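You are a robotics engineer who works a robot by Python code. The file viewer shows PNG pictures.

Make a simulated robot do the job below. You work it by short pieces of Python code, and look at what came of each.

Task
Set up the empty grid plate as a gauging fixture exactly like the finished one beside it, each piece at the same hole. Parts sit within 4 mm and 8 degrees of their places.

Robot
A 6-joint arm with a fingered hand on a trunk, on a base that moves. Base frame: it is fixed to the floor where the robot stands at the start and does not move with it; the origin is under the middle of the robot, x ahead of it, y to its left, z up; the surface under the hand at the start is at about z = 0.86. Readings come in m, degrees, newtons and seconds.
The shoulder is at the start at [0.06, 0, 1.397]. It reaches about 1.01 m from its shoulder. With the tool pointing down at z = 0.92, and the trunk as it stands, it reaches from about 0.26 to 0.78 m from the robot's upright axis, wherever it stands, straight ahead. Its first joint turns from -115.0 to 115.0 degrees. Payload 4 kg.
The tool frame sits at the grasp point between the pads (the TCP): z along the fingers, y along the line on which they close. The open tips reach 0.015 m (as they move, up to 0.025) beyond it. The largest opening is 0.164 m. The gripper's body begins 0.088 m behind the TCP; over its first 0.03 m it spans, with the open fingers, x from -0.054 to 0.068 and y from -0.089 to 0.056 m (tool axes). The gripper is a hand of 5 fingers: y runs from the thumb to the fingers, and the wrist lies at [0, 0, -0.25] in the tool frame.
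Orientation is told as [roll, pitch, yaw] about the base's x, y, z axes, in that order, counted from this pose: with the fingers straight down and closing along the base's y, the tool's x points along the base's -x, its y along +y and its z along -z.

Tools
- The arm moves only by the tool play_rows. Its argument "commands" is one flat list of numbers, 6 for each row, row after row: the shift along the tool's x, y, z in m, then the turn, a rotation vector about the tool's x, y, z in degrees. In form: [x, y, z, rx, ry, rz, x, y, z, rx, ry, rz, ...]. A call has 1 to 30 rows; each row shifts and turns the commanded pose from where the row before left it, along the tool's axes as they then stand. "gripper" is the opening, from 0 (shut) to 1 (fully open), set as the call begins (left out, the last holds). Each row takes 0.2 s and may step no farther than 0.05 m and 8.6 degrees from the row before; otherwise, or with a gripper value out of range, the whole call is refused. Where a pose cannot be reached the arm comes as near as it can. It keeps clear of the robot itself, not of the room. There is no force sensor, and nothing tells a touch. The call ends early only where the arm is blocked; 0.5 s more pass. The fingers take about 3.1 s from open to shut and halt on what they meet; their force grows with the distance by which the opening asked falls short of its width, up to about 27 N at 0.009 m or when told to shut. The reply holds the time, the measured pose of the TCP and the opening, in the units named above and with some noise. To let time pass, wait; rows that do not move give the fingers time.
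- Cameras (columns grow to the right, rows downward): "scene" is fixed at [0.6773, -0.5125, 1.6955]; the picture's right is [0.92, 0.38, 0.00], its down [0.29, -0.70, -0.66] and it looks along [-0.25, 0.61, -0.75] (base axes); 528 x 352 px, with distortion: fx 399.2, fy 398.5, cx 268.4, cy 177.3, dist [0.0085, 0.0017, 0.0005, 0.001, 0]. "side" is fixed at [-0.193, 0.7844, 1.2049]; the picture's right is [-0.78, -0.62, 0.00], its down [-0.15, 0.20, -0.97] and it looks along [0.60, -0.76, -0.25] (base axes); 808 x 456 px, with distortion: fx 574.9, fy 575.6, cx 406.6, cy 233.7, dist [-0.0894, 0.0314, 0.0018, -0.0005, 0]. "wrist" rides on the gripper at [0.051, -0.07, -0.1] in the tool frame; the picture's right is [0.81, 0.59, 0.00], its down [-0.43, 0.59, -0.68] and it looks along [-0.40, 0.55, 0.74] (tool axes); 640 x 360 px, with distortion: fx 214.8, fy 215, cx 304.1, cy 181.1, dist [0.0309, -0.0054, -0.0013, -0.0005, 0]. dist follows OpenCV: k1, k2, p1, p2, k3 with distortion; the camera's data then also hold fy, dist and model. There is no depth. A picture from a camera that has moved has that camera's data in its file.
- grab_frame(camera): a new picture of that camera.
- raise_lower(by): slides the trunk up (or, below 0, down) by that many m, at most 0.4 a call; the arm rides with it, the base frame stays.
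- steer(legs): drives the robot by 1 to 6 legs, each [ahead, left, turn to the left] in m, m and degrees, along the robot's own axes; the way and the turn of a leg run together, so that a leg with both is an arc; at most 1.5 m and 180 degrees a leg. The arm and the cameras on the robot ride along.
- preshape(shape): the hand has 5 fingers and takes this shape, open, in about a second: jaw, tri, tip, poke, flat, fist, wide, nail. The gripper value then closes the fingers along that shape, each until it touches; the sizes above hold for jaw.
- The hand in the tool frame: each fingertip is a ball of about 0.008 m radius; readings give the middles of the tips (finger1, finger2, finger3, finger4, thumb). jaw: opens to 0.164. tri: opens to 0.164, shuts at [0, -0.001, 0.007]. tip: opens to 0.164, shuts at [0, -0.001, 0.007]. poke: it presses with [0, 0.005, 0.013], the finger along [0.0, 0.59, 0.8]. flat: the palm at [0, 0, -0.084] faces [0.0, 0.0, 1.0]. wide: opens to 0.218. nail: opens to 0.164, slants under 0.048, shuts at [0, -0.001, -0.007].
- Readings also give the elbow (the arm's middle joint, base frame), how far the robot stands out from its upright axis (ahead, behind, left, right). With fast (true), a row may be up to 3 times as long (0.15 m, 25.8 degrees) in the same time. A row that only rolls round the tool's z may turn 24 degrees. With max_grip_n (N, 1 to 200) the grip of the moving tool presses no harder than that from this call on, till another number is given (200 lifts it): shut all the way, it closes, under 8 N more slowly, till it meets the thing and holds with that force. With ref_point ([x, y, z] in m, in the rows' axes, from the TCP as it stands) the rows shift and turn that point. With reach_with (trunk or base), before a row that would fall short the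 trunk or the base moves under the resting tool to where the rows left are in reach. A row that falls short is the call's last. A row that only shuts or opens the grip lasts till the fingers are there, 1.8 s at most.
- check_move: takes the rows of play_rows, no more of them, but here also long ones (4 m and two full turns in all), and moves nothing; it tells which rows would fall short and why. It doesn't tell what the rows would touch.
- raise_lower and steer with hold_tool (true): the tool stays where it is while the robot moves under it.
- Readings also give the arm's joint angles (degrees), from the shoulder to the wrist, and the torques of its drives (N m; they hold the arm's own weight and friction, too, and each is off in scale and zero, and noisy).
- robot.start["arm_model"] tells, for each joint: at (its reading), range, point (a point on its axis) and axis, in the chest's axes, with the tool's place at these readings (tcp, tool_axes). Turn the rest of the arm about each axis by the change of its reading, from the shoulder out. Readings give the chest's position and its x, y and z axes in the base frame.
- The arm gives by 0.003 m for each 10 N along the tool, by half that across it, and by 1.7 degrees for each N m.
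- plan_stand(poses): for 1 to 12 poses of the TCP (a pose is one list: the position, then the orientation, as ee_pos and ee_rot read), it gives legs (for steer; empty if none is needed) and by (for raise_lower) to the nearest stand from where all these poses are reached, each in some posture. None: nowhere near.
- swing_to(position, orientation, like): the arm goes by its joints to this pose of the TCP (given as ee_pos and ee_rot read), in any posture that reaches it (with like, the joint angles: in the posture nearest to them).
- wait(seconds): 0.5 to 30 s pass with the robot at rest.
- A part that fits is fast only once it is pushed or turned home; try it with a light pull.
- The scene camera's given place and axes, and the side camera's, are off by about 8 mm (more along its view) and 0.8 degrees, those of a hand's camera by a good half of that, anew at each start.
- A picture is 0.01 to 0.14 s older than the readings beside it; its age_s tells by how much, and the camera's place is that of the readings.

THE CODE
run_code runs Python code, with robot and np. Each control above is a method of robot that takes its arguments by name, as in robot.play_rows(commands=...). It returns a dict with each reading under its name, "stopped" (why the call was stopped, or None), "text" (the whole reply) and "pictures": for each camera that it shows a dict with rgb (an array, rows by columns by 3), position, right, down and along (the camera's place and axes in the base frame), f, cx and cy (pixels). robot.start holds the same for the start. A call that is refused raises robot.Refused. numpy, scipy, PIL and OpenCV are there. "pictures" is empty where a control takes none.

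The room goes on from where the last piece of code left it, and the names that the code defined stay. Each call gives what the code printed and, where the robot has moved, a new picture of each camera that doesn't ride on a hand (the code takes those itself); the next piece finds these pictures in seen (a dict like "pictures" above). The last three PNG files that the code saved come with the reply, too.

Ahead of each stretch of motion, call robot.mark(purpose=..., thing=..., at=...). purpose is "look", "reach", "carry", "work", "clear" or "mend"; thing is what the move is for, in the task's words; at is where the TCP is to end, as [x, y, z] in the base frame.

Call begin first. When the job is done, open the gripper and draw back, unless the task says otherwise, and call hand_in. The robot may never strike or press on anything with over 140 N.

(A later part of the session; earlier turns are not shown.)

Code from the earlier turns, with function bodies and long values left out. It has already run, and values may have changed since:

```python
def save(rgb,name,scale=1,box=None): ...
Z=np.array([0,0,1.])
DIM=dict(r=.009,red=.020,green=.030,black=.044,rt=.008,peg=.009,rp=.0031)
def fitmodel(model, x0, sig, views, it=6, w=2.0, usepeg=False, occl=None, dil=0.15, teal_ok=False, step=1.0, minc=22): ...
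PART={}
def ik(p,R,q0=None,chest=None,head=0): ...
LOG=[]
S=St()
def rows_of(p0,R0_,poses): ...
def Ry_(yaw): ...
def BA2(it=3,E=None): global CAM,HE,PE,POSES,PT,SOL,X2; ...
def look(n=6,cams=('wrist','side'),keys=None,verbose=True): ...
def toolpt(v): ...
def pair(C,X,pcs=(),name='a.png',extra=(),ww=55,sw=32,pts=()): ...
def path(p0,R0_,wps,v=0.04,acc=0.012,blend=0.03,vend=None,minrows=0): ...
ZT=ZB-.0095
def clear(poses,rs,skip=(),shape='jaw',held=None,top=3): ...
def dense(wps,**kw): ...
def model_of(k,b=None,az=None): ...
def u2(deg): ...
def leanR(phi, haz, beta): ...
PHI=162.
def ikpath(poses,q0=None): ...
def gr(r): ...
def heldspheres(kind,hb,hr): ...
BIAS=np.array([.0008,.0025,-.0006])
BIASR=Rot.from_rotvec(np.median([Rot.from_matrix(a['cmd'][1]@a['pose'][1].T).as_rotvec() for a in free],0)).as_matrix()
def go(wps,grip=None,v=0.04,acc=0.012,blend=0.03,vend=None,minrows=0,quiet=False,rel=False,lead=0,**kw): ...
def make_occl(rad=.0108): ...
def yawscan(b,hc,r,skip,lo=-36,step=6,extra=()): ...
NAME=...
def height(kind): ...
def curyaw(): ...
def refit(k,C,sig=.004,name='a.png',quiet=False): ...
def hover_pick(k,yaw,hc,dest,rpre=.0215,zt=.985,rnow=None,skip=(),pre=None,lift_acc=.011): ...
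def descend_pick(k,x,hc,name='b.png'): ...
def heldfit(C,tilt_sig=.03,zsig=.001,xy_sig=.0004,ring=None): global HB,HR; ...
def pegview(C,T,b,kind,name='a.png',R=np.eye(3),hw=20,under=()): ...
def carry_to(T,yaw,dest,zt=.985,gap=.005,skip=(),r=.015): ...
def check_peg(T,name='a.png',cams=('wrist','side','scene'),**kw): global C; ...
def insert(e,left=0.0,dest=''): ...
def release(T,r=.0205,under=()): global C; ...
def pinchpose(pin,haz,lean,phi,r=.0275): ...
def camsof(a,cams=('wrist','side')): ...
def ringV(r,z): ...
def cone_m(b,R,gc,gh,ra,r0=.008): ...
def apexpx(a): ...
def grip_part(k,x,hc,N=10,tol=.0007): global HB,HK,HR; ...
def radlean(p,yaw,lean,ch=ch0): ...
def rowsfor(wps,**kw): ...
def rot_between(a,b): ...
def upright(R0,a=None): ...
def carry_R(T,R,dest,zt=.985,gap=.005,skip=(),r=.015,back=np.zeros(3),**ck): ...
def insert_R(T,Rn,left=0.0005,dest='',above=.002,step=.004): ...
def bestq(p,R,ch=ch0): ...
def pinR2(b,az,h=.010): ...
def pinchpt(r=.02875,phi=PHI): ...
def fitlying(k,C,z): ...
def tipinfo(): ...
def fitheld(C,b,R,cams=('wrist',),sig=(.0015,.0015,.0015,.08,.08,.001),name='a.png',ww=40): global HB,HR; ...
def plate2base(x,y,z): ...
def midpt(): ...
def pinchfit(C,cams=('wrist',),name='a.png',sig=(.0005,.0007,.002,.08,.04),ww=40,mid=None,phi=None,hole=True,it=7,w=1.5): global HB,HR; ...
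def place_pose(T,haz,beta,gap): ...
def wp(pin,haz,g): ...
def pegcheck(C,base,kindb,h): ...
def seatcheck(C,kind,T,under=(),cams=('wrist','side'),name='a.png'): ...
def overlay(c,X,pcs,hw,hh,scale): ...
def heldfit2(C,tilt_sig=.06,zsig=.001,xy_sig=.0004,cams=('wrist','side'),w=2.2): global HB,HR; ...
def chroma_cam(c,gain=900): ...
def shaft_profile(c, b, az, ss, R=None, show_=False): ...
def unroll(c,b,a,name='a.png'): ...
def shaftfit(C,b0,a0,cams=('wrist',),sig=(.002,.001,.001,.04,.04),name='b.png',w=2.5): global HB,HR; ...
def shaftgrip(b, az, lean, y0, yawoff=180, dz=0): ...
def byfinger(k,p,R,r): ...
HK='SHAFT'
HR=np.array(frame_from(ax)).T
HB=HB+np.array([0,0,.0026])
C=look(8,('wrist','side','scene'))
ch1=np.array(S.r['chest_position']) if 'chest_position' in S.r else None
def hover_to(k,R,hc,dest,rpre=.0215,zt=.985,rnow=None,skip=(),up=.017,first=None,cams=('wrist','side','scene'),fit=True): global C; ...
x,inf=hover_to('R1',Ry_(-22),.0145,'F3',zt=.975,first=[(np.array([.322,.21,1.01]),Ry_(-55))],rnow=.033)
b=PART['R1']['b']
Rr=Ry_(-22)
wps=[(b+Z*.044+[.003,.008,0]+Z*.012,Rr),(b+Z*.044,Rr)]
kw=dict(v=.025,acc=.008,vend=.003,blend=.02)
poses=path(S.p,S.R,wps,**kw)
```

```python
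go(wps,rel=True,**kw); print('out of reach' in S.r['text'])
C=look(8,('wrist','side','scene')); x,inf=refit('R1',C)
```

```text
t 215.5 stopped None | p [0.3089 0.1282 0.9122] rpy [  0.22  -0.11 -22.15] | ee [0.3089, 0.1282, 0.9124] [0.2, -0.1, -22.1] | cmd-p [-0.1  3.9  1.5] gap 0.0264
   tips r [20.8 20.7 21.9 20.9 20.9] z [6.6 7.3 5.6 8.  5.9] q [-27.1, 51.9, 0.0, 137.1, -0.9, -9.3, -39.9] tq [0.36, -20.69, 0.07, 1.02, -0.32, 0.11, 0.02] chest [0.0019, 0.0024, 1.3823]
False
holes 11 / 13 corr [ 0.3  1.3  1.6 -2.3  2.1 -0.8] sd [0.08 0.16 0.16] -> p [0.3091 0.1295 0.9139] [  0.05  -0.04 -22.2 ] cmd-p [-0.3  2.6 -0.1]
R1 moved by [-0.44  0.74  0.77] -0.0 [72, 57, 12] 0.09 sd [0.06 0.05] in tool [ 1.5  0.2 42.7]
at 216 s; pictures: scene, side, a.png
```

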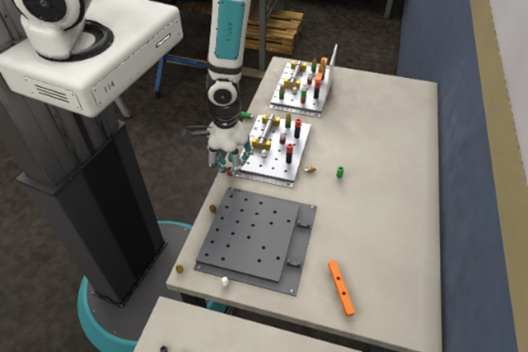

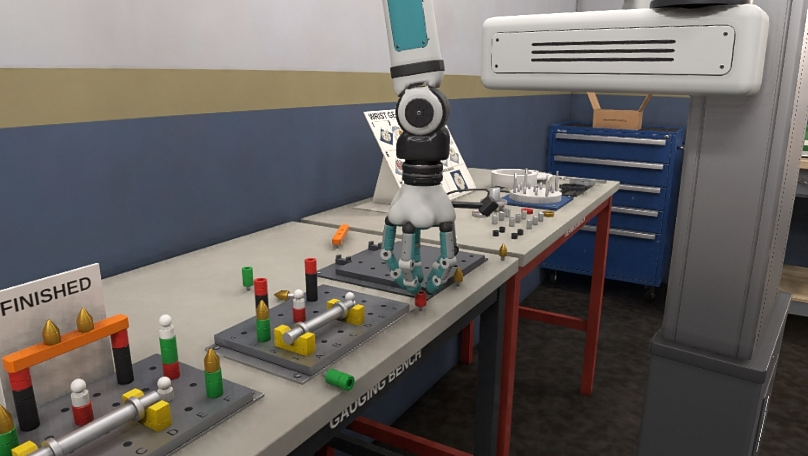

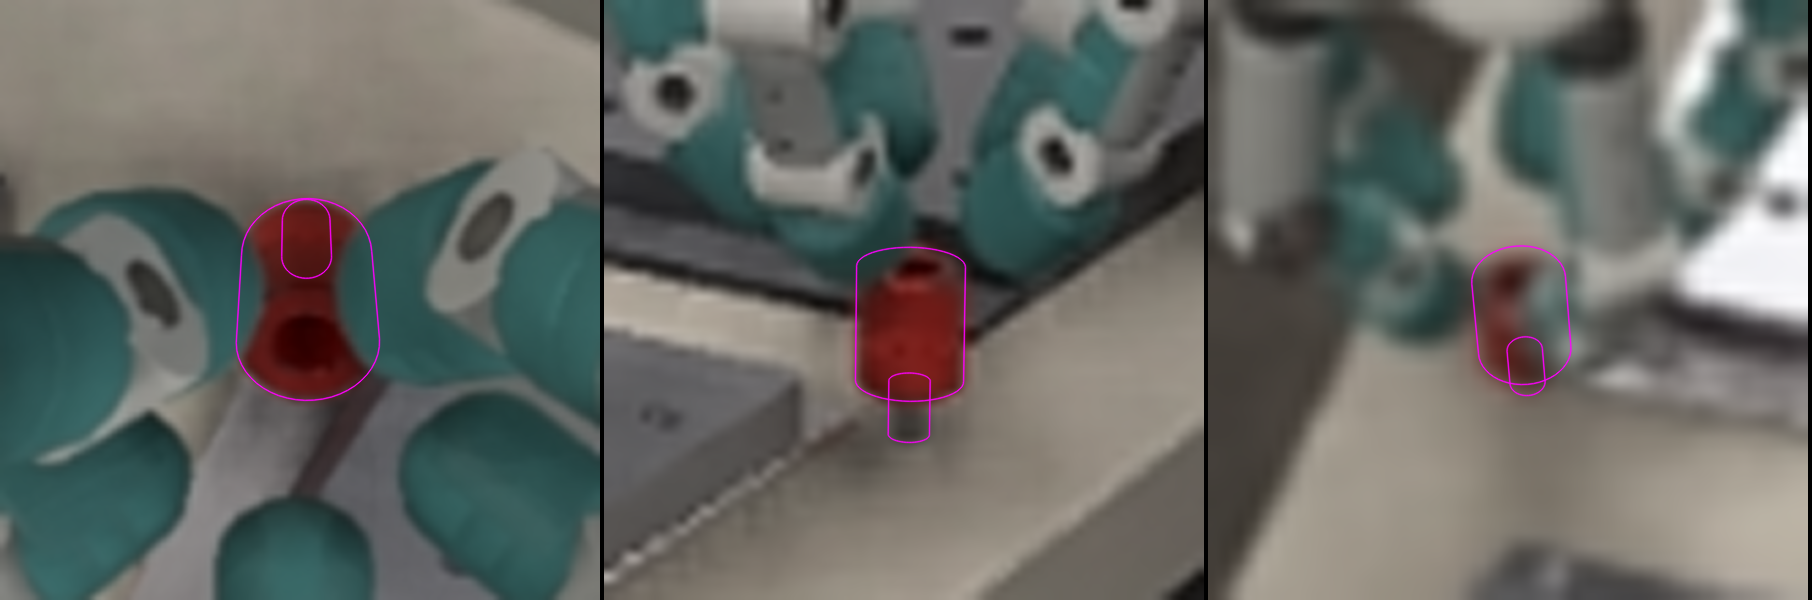

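```python
PART['R1']['b'][2]=.8709
x,inf=descend_pick('R1',x,.0145)
```

```text
t 216.6 stopped None | p [0.3065 0.1286 0.8916] rpy [  0.13  -0.02 -22.17] | ee [0.3069, 0.1285, 0.891] [0.1, 0.0, -22.1] | cmd-p [0.8 4.3 0.8] gap 0.0264
   tips r [20.8 20.7 21.9 20.9 20.9] z [6.6 7.3 5.6 8.  5.9] q [-27.5, 56.1, 0.0, 134.8, -0.6, -11.0, -39.8] tq [-0.47, -22.15, 0.12, 0.83, -0.3, 0.12, 0.06] chest [0.002, 0.0025, 1.3823]
holes 9 / 11 corr [ 0.4  1.4  0.2 -2.5  1.5  0.7] sd [0.07 0.11 0.11] -> p [0.3069 0.13   0.8918] [ -0.03   0.01 -22.13] cmd-p [0.4 2.9 0.6]
R1 moved by [ 0.41 -0.25 -0.09] -0.0 [118, 27] 0.08 sd [0.11 0.07] in tool [-1.2  0.5 21. ]
at 217 s; pictures: scene, side, b.png
```

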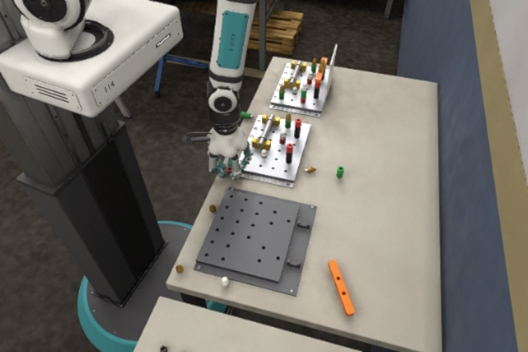

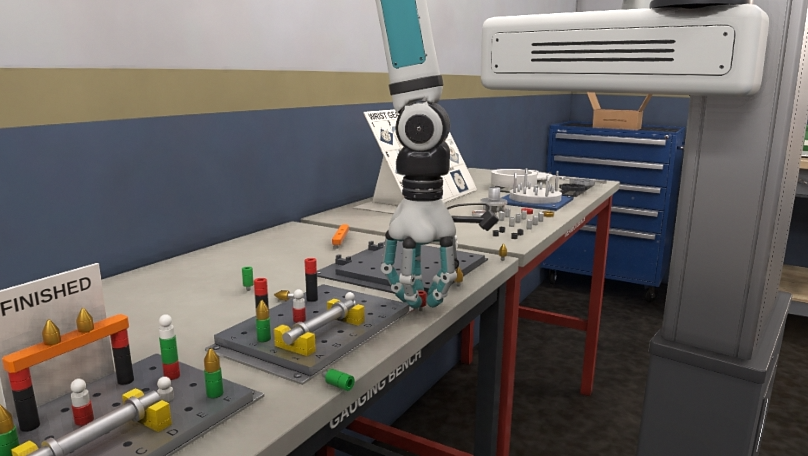

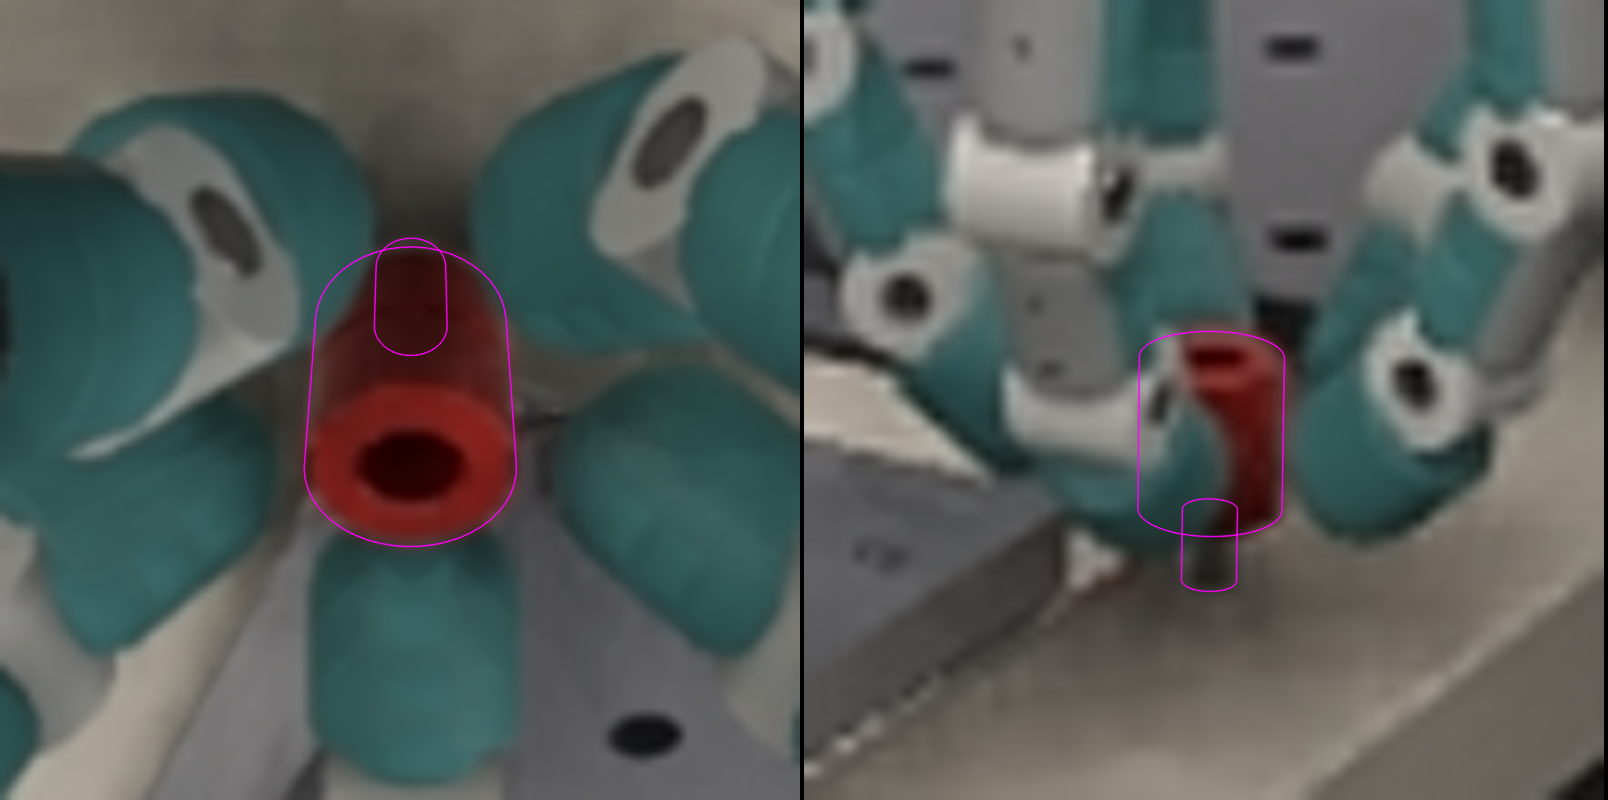

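```python
grip_part('R1',x,.0142)
C=look(6); b,R=heldfit(C)
assert np.linalg.norm(HB[:2])<.002 and abs(R[2,2])>.995 and S.r['finger_gap']<.017
def carry_w(T,R,dest,mid,gap=.005,skip=(),r=.015,v=.03,blend=.02,minc=1.5):
    kind=PART[HK]['kind']; pp=T+Z*(.0095+gap)-R@HB
    wps=list(mid(pp))+[(pp,R)]; kw=dict(v=v,acc=.009,vend=.003,blend=blend)
    ds=dense(wps,**kw); cl=clear(ds[4:],r,skip=[HK]+list(skip),held=heldspheres(kind,HB,HR),top=4); print('path',cl); assert cl[0][0]>minc
    rows,poses=rowsfor(wps,**kw); t_=robot.check_move(commands=rows)['text']; assert t_.startswith('every row'),t_
    robot.mark(purpose='carry',thing=NAME[kind]+' to '+dest,at=[float(a) for a in pp-Z*(.0095+gap)])
    go(wps,**kw)
T=PT['PF3'].copy(); Rf=Ry_(-33)
carry_w(T,Rf,'F3',lambda pp:[(np.r_[S.p[:2],.932],S.R),(np.r_[pp[:2],.938],Rf)])
C=look(8,('wrist','side','scene')); b,R=heldfit(C); b,R=heldfit2(C,tilt_sig=.04); tip=b-R[:,2]*.0095; print((tip-T)*1000); pegview(C,T,b,'red','a.png',R)
```

```text
t 217.7 stopped None | p [0.3071 0.1294 0.8914] rpy [  0.1    0.02 -22.14] | ee [0.3069, 0.1299, 0.8903] [0.1, 0.0, -22.1] | cmd-p [1.5 3.5 0.9] gap 0.0134
   tips r [14.5 15.  15.  13.6 13.6] z [6.7 7.4 6.1 7.5 5.8] q [-27.4, 56.0, 0.0, 134.6, -0.6, -10.8, -39.9] tq [-0.27, -21.27, 0.35, 0.45, -0.37, 0.03, 0.07] chest [0.0019, 0.0024, 1.3822]
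holes 10 / 12 corr [ 1.1  0.7  1.1 -2.5  0.3  0.1] sd [0.07 0.09 0.12] -> p [0.3082 0.1301 0.8925] [ -0.04  -0.02 -22.13] cmd-p [ 0.5  2.8 -0.1]
held: base in tool [ 0.1   0.25 21.63] tilt [-0.4 -0.2] [70, 7] 0.03 sd [ 0.1  0.2  0.3 14.6 17.7]
path [(4.9, 'plate', 'held', 35), (8.6, 'R2', 'f3.1', 32), (10.7, 'K2', 'f3.1', 35), (12.0, 'flange', 'held', 0)]
t 220.1 stopped None | p [0.412  0.1899 0.9123] rpy [  0.07  -0.02 -32.98] | ee [0.4118, 0.1901, 0.9118] [0.0, 0.0, -32.9] | cmd-p [-0.7  3.2  0.2] gap 0.0141
   tips r [13.8 13.9 14.5 13.8 13.6] z [5.1 5.6 5.7 5.9 5.8] q [-28.2, 53.8, 0.0, 118.9, 1.3, 7.1, -30.0] tq [0.67, -24.63, -0.03, -3.45, -0.4, 0.23, 0.02] chest [0.0025, 0.0035, 1.3809]
holes 12 / 12 corr [-0.2  0.4 -0.1  0.6 -0.3  0.2] sd [0.04 0.05 0.05] -> p [0.4118 0.1903 0.9121] [  0.1   -0.02 -32.97] cmd-p [-0.4  2.8  0.3]
held: base in tool [-0.    0.17 20.4 ] tilt [-0.5 -0.2] [68, 9, 4] 0.05 sd [ 0.1  0.2  0.3 13.5 18.5]
held: base in tool [ 1.02 -0.85 19.6 ] tilt [2.8 0.1] [84, 24] sd [ 0.1  0.2  0.2 10.2 12.1]
[-0.56763087 -0.7223293   6.10324959]
at 220 s; pictures: scene, side, a.png
```

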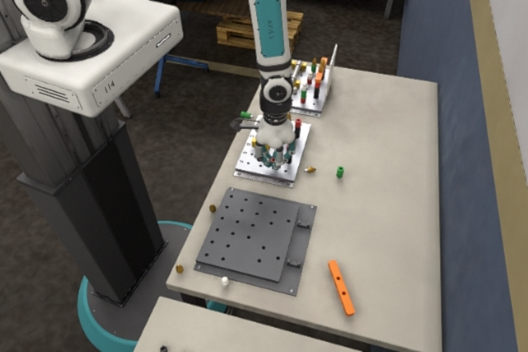

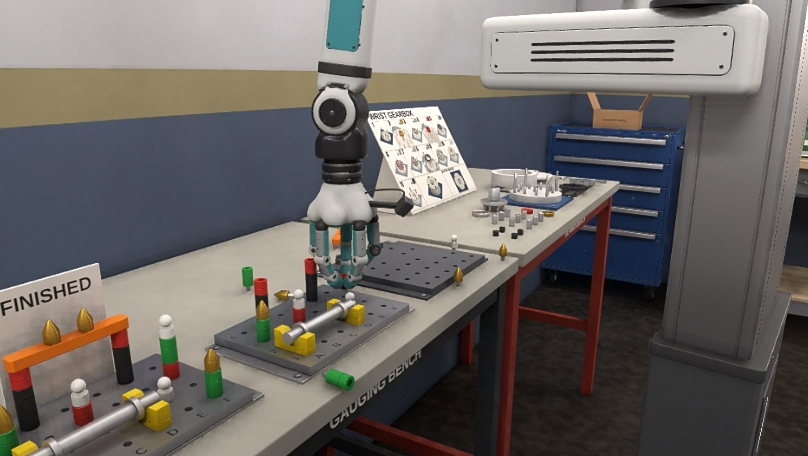

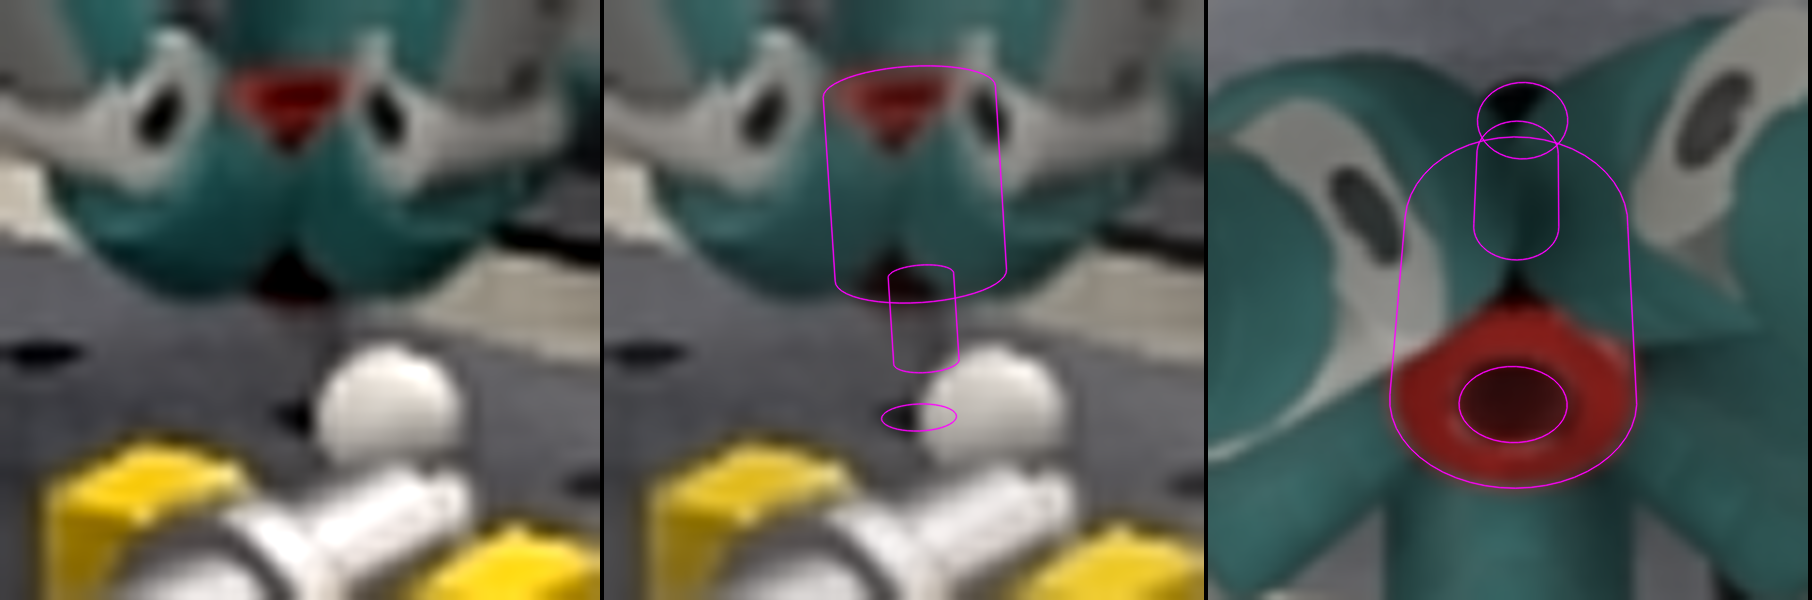

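```python
HB=np.array([0,.0002,.0204]); HR=np.diag([-1.,1,-1]); b,R=heldfit(C); e=b-R[:,2]*.0095-T; print(e*1000)
pegview(C,T,b,'red','b.png',R)
assert abs(e[0]-.0013)<.0007
insert(e,.001,'F3')
b,R,e=check_peg(T)
```

```text
held: base in tool [ 0.09  0.06 20.29] tilt [-0.4 -0.2] [68, 9, 4] 0.05 sd [ 0.1  0.2  0.3 13.7 18.4]
[ 1.2327757  -0.41533821  5.39524866]
t 221.1 stopped None | p [0.4098 0.1909 0.8985] rpy [  0.02   0.06 -32.95] | ee [0.4105, 0.1917, 0.8977] [0.0, 0.0, -32.9] | cmd-p [0.2 2.6 0.1] gap 0.0145
   tips r [13.8 14.7 14.5 13.8 13.6] z [5.1 6.8 5.7 5.9 5.8] q [-28.4, 56.1, 0.0, 117.8, 1.4, 6.0, -30.1] tq [-0.31, -25.59, -0.17, -2.79, -0.29, 0.07, 0.04] chest [0.0026, 0.0036, 1.3809]
holes 10 / 10 corr [ 0.5 -0.5 -0.3 -0.2 -0.9  0. ] sd [0.04 0.05 0.1 ] -> p [0.4103 0.1904 0.8983] [  0.03   0.01 -32.95] cmd-p [-0.2  3.2  0.3]
held: base in tool [ 0.11  0.28 20.29] tilt [-1.  -0.4] [69, 8, 6] 0.06 sd [ 0.1  0.2  0.3 15.1 20. ]
tip-hole [-0.09 -0.13 -8.47]
at 221 s; pictures: scene, side, b.png, a.png
```

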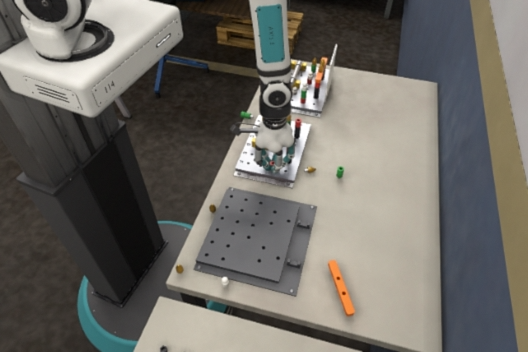

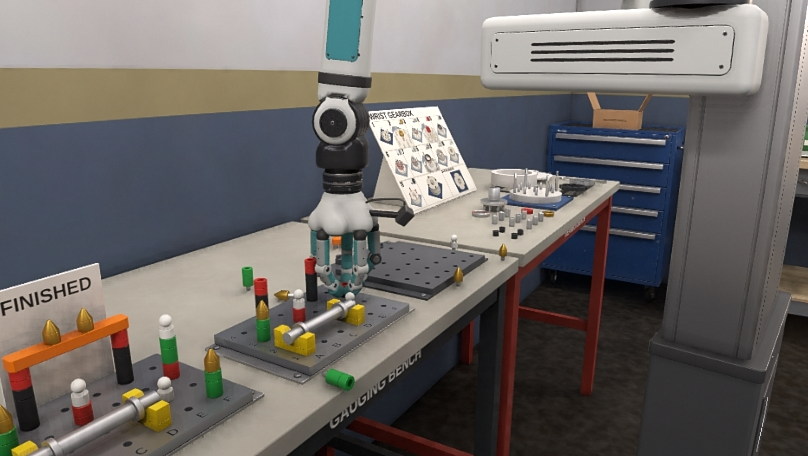

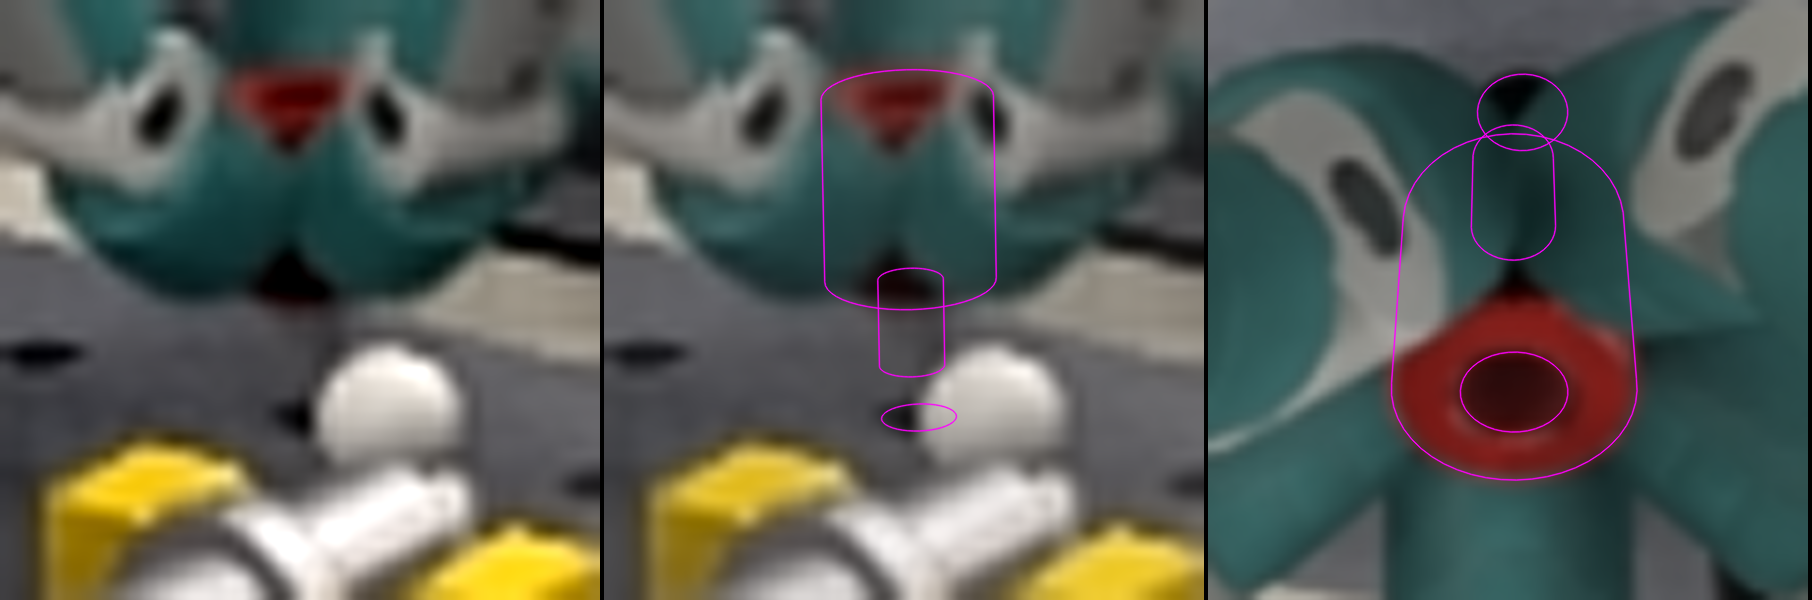

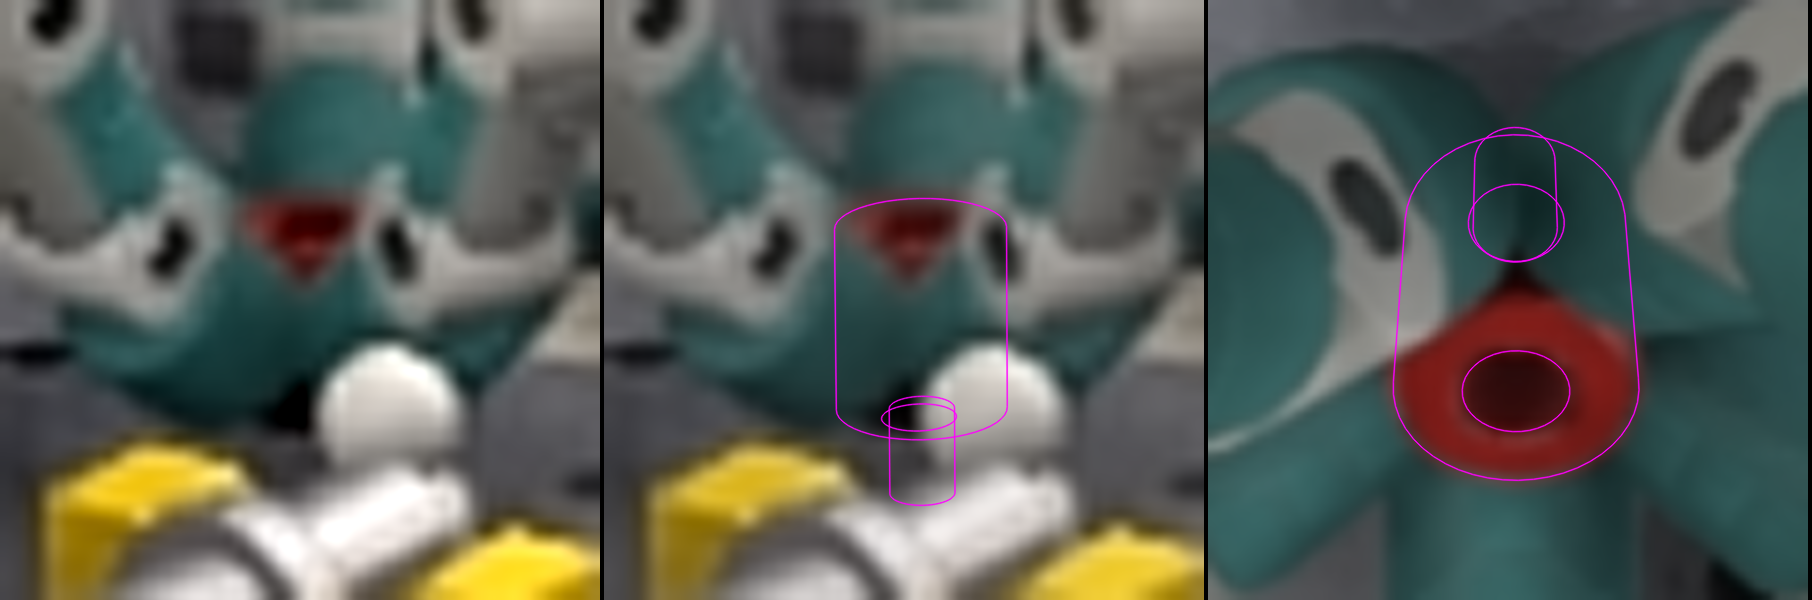

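```python
b,R=release(T,r=.0205)
C=look(8,('wrist','side','scene'))
v=PART['G3']; x0=np.r_[v['b'][:2],.8701,v['az']]
x,inf=fitmodel(lambda x:model_of('G3',x[:3],x[3]),x0,[.003,.003,.0003,.08],[C['side'],C['scene']],w=2,step=.7,it=6,minc=18)
print((x-x0)*[1000,1000,1000,57.3],inf['n'],inf['sd']*1000)
pair({'wrist':C['wrist'],'side':C['side'],'scene':C['scene']},x[:3],model_of('G3',x[:3],x[3]),'a.png')
pin=pinR2(x[:3],x[3],.017); hazG=np.degrees(x[3])-180
pg,RG=pinchpose(pin,hazG,-10.5,PHI,.02875); print(clear([(pg,RG)],.0335,top=4))
ph=pg+Z*.026
wps=[(np.r_[S.p[:2],.975],S.R),(np.array([.30,.30,.985]),leanR(PHI,hazG-8,-5)),(ph+Z*.035,RG),(ph,RG)]; kw=dict(v=.035,acc=.010,vend=.003,blend=.03)
ds=dense(wps,**kw); rows,poses=rowsfor(wps,**kw); print(len(poses),clear(ds[12:],.0335),clear(ds[:12],.0205)); print(np.round(ikpath(poses),0)[::2])
print([clear([p_],min(.0335,.0205+.0053*(i+1)),top=1)[0][:2] for i,p_ in enumerate(poses[:5])])
print(robot.check_move(commands=rows+rows_of(ph,RG,[(pg,RG)]))['text'][:100])
```

```text
t 222.6 stopped None | p [0.4099 0.1909 0.8988] rpy [  0.03   0.05 -32.95] | ee [0.4105, 0.1917, 0.898] [0.0, 0.0, -32.9] | cmd-p [ 0.2  2.6 -0.2] gap 0.0245
   tips r [19.3 20.4 20.3 19.7 20.6] z [5.6 6.9 5.8 6.1 7.5] q [-28.4, 56.0, 0.0, 117.9, 1.5, 6.0, -30.1] tq [-0.01, -25.17, 0.11, -3.21, -0.31, 0.17, 0.06] chest [0.0025, 0.0036, 1.3809]
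holes 10 / 10 corr [ 0.5 -0.4 -0.2 -0.  -1.4  0. ] sd [0.04 0.05 0.1 ] -> p [0.4104 0.1905 0.8986] [  0.08  -0.01 -32.95] cmd-p [-0.3  3.1  0. ]
seat error [-0.16 -0.09 -0.44] tilt [-1.   0.7] [90, 14]
holes 10 / 10 corr [ 0.5 -0.4 -0.2 -0.  -1.4  0. ] sd [0.04 0.05 0.1 ] -> p [0.4104 0.1905 0.8986] [  0.08  -0.01 -32.95] cmd-p [-0.3  3.1  0. ]
[-1.99142081  2.11577387  0.77063796  0.24688722] [116, 34] [0.31719369 0.33016047 0.24471222 8.0443244 ]
[(-0.2, 'G3', 'f4.2', 0), (0.3, 'bench', 'f3.2', 0), (22.6, 'plate', 'f4.2', 0), (25.4, 'flange', 'f3.2', 0)]
15 [(9.8, 'R2', 'f3.2', 0), (14.6, 'G3', 'f4.2', 51), (24.6, 'K2', 'f3.2', 0)] [(2.8, 'R1', 'f2.2', 0), (7.4, 'plate', 'f5.2', 0), (8.0, 'W2', 'f1.2', 0)]
[[-28.  54. 119.   0.   7. -29.   0.]
 [-29.  46. 123.  -0.  11. -28.   0.]
 [-37.  42. 127.  -7.  10. -17.   0.]
 [-49.  41. 129. -22.   8.   5.   0.]
 [-60.  43. 128. -48.   8.  37.   0.]
 [-71.  49. 124. -70.   9.  66.   0.]
 [-74.  54. 121. -82.  10.  80.   0.]
 [-74.  56. 120. -88.  10.  85.   0.]]
[(7.7, 'R2'), (8.1, 'R2'), (10.9, 'R2'), (19.4, 'R2'), (33.6, 'R2')]
every row is in reach
fingertips at the last pose, as now bent (base frame): [[0.197, 0.371, 0.861],
at 223 s; pictures: scene, side, c.png, a.png
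```

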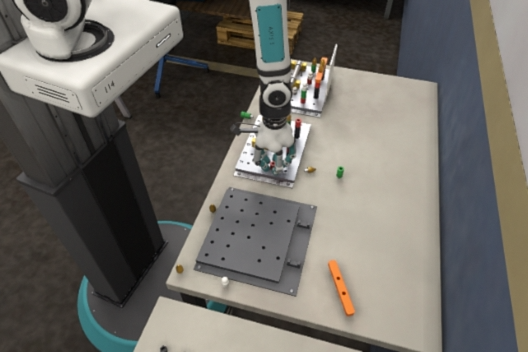

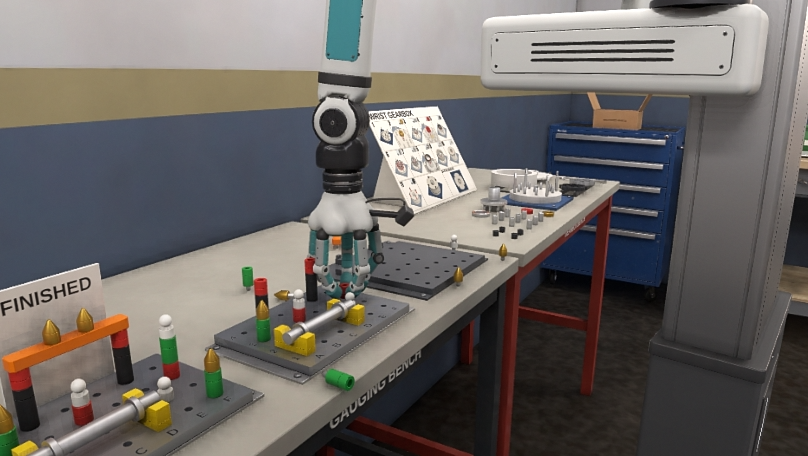

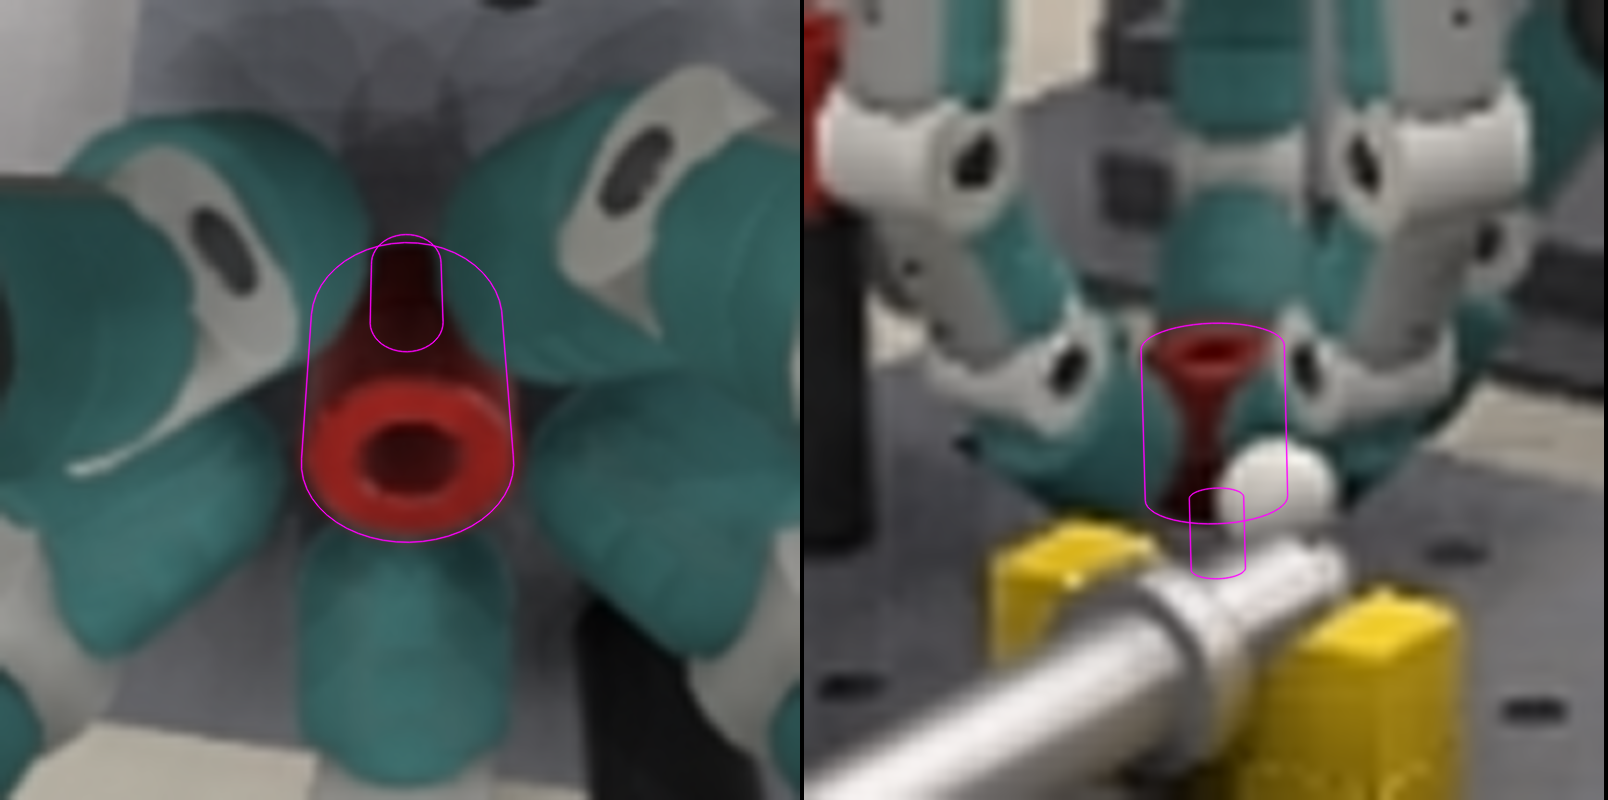

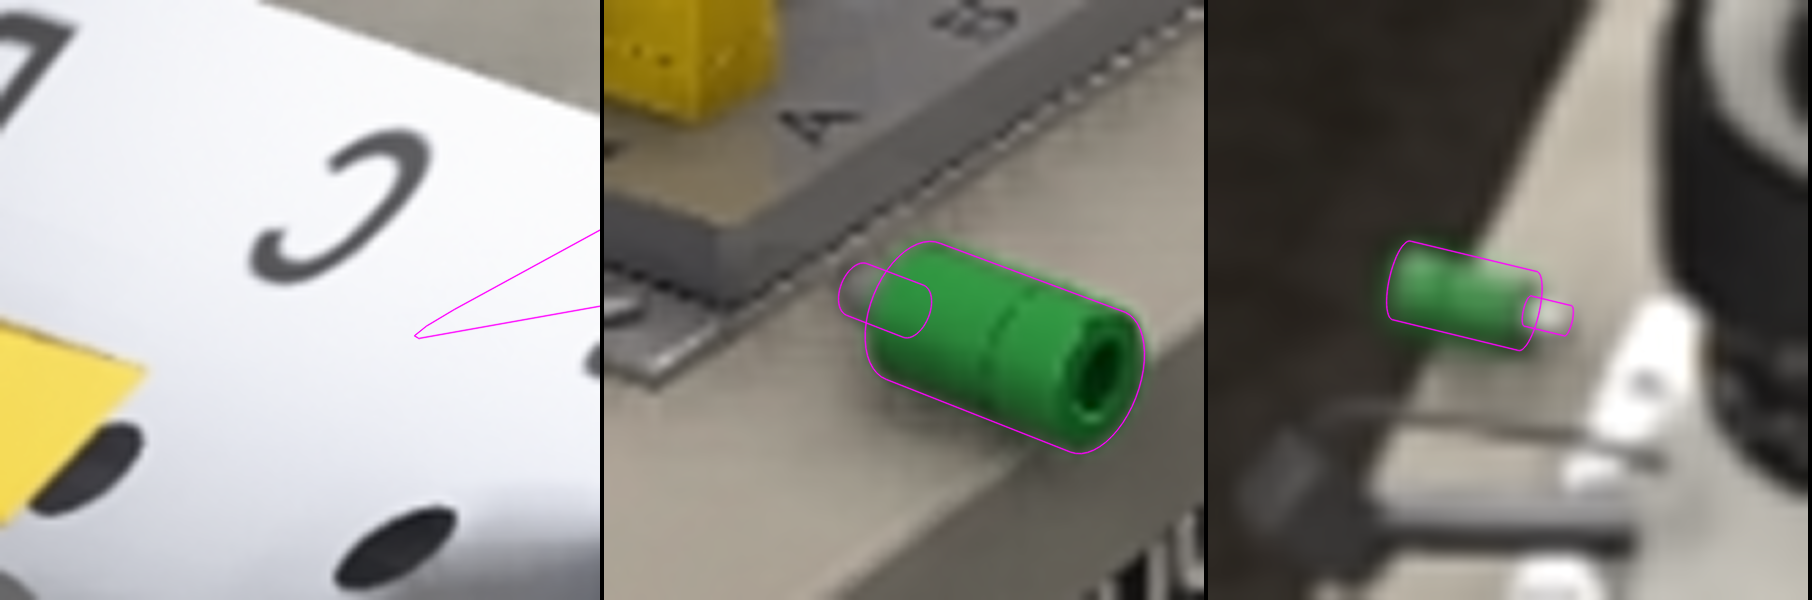

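```python
print([clear([(S.p+Z*z_,S.R)],r_,skip=['R1','plate'],top=1)[0][:2] for z_,r_ in ((0,.026),(.008,.031),(.02,.0335))])
PART['G3']['b'][:2]=x[:2]; PART['G3']['b'][2]=.8701; PART['G3']['az']=x[3]
robot.mark(purpose='reach',thing='lying green standoff for F3',at=[float(a_) for a_ in pg])
go(wps,grip=gr(.0335),**kw); print('out of reach' in S.r['text'])
C=look(8,('wrist','side','scene')); x,inf=refit('G3',C); xw=fitlying('G3',C,.8701); save(C['wrist']['rgb'],'c.png',2)
```

```text
[(5.2, 'W2'), (6.5, 'W2'), (8.8, 'K2')]
t 226.0 stopped None | p [0.2145 0.3727 0.8978] rpy [  3.4   -9.78 -14.84] | ee [0.2139, 0.3732, 0.897] [3.4, -9.8, -14.8] | cmd-p [1.1 2.  0.3] gap 0.0506
   tips r [32.7 33.8 33.2 34.  33.2] z [6.2 6.2 7.2 6.4 7.2] q [-73.3, 56.2, 0.0, 119.7, -88.8, 9.6, 86.4] tq [0.47, -25.14, -0.09, -2.47, -0.4, 0.37, 0.09] chest [-0.0002, 0.0046, 1.3818]
False
holes 1 / 1 corr [ 0.4  0.2  0.8 -0.9 -0.8  0.9] sd [0.63 0.41 0.5 ] -> p [0.2149 0.3729 0.8986] [  3.36  -9.84 -14.78] cmd-p [ 0.7  1.8 -0.4]
G3 moved by [ 1.35 -1.09 -0.47] 1.6 [160, 30, 20] 0.12 sd [0.06 0.05] in tool [-35.1   9.6  36.1]
G3 [ 0.93 -1.31 -0.02  1.6 ] [161] [-0.36113535]
at 226 s; pictures: scene, side, a.png, c.png
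```

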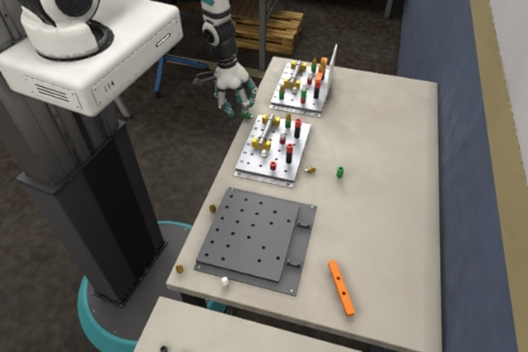

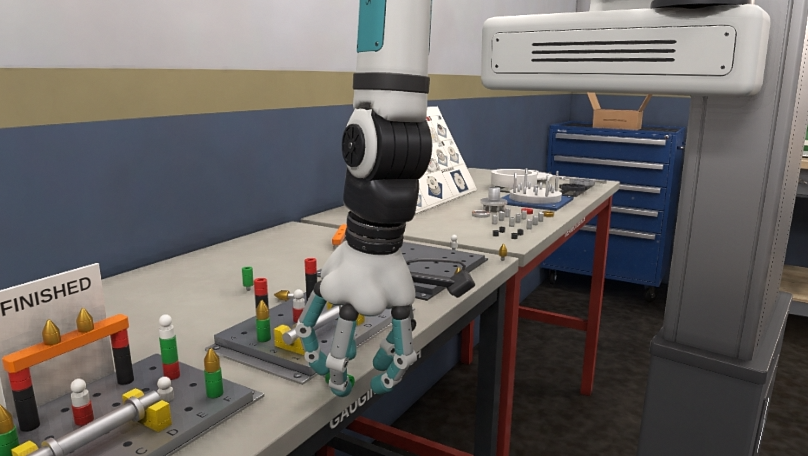

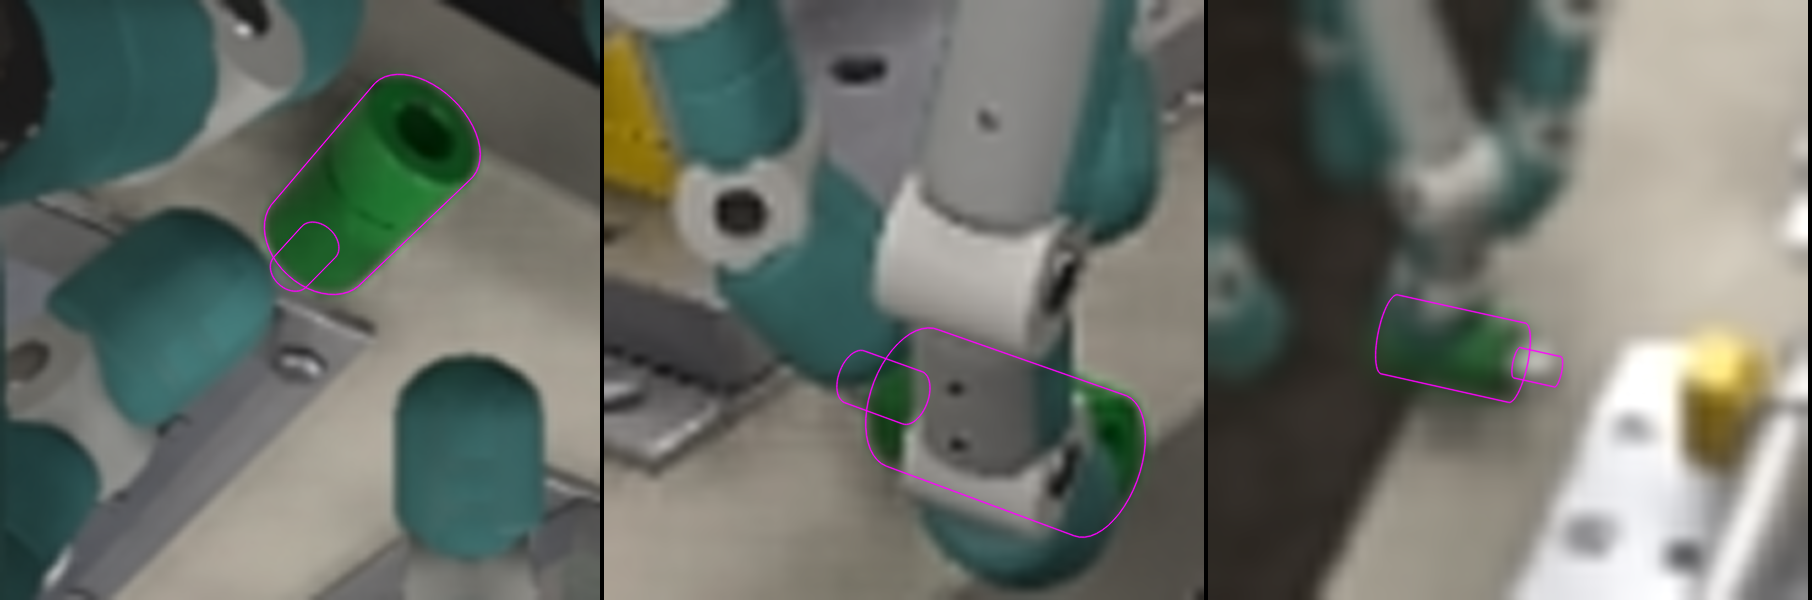

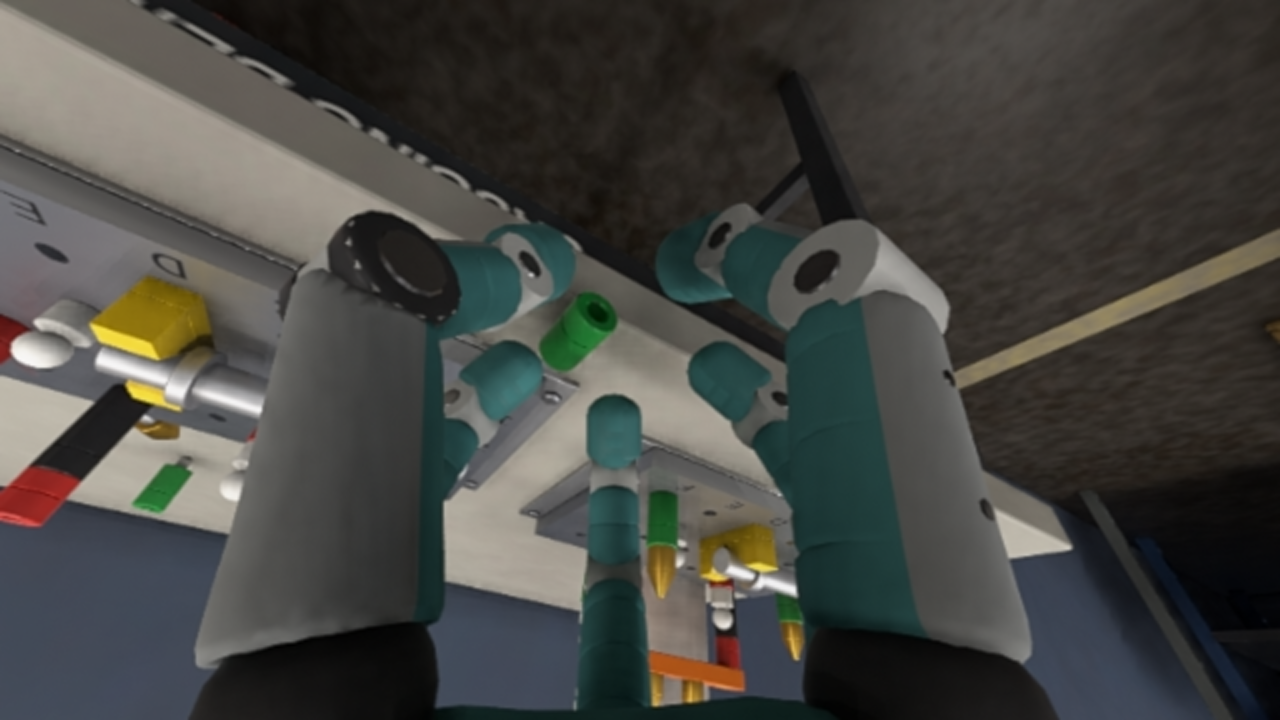

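```python
x=(x+xw)/2; v=PART['G3']; v['b'][:2]=x[:2]; v['az']=x[3]
pin=pinR2(v['b'],v['az'],.016); hazG=np.degrees(v['az'])-180
pg,RG=pinchpose(pin+Z*.0008,hazG,-10.5,PHI,.02875); print(clear([(pg,RG)],.0335,top=3))
go([(pg,RG)],v=.009,acc=.004,rel=True)
C=look(8,('wrist','side','scene')); x=fitlying('G3',C,.8701)
pin=pinR2(x[:3],x[3],.016); d=pinchpt()-pin; a=u2(np.degrees(x[3])); print('pinch error along,across,up',d@a*1000,d@np.cross(Z,a)*1000,d[2]*1000)
print('tips above bench',np.round([(toolpt(t_)[2]-ZT)*1000 for t_ in S.tips],1))
pair(C,x[:3]+a*.015,model_of('G3',x[:3],x[3]),'a.png',ww=40,pts=[toolpt(u2(126)*.0335+Z*.0067),toolpt(u2(198)*.0335+Z*.0067),pin])
```

```text
[(1.1, 'bench', 'f3.2', 0), (2.0, 'G3', 'f3.2', 0), (20.3, 'plate', 'f4.2', 0)]
t 227.7 stopped None | p [0.2165 0.3696 0.8733] rpy [  3.29  -9.97 -12.93] | ee [0.2171, 0.3698, 0.8722] [3.3, -10.0, -12.9] | cmd-p [ 1.2  2.1 -0.2] gap 0.0506
   tips r [32.7 33.8 33.2 34.  33.2] z [6.2 6.2 7.2 6.4 7.2] q [-73.0, 60.3, 0.0, 117.6, -101.8, 9.9, 97.2] tq [-0.29, -25.22, 0.3, -1.78, -0.36, 0.36, 0.03] chest [-0.0002, 0.0046, 1.3818]
holes 0 / 0 corr [0. 0. 0. 0. 0. 0.] sd [0.6 0.6 0.6] -> p [0.2165 0.3696 0.8733] [  3.29  -9.97 -12.93] cmd-p [ 1.2  2.1 -0.2]
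G3 [-1.85 -0.48 -0.01  0.79] [128] [-0.46718207]
pinch error along,across,up -1.304740711903365 -0.22770201059030223 0.8627966353261796
tips above bench [ 0.1  4.  10.  10.8  3.1]
at 228 s; pictures: scene, side, a.png
```

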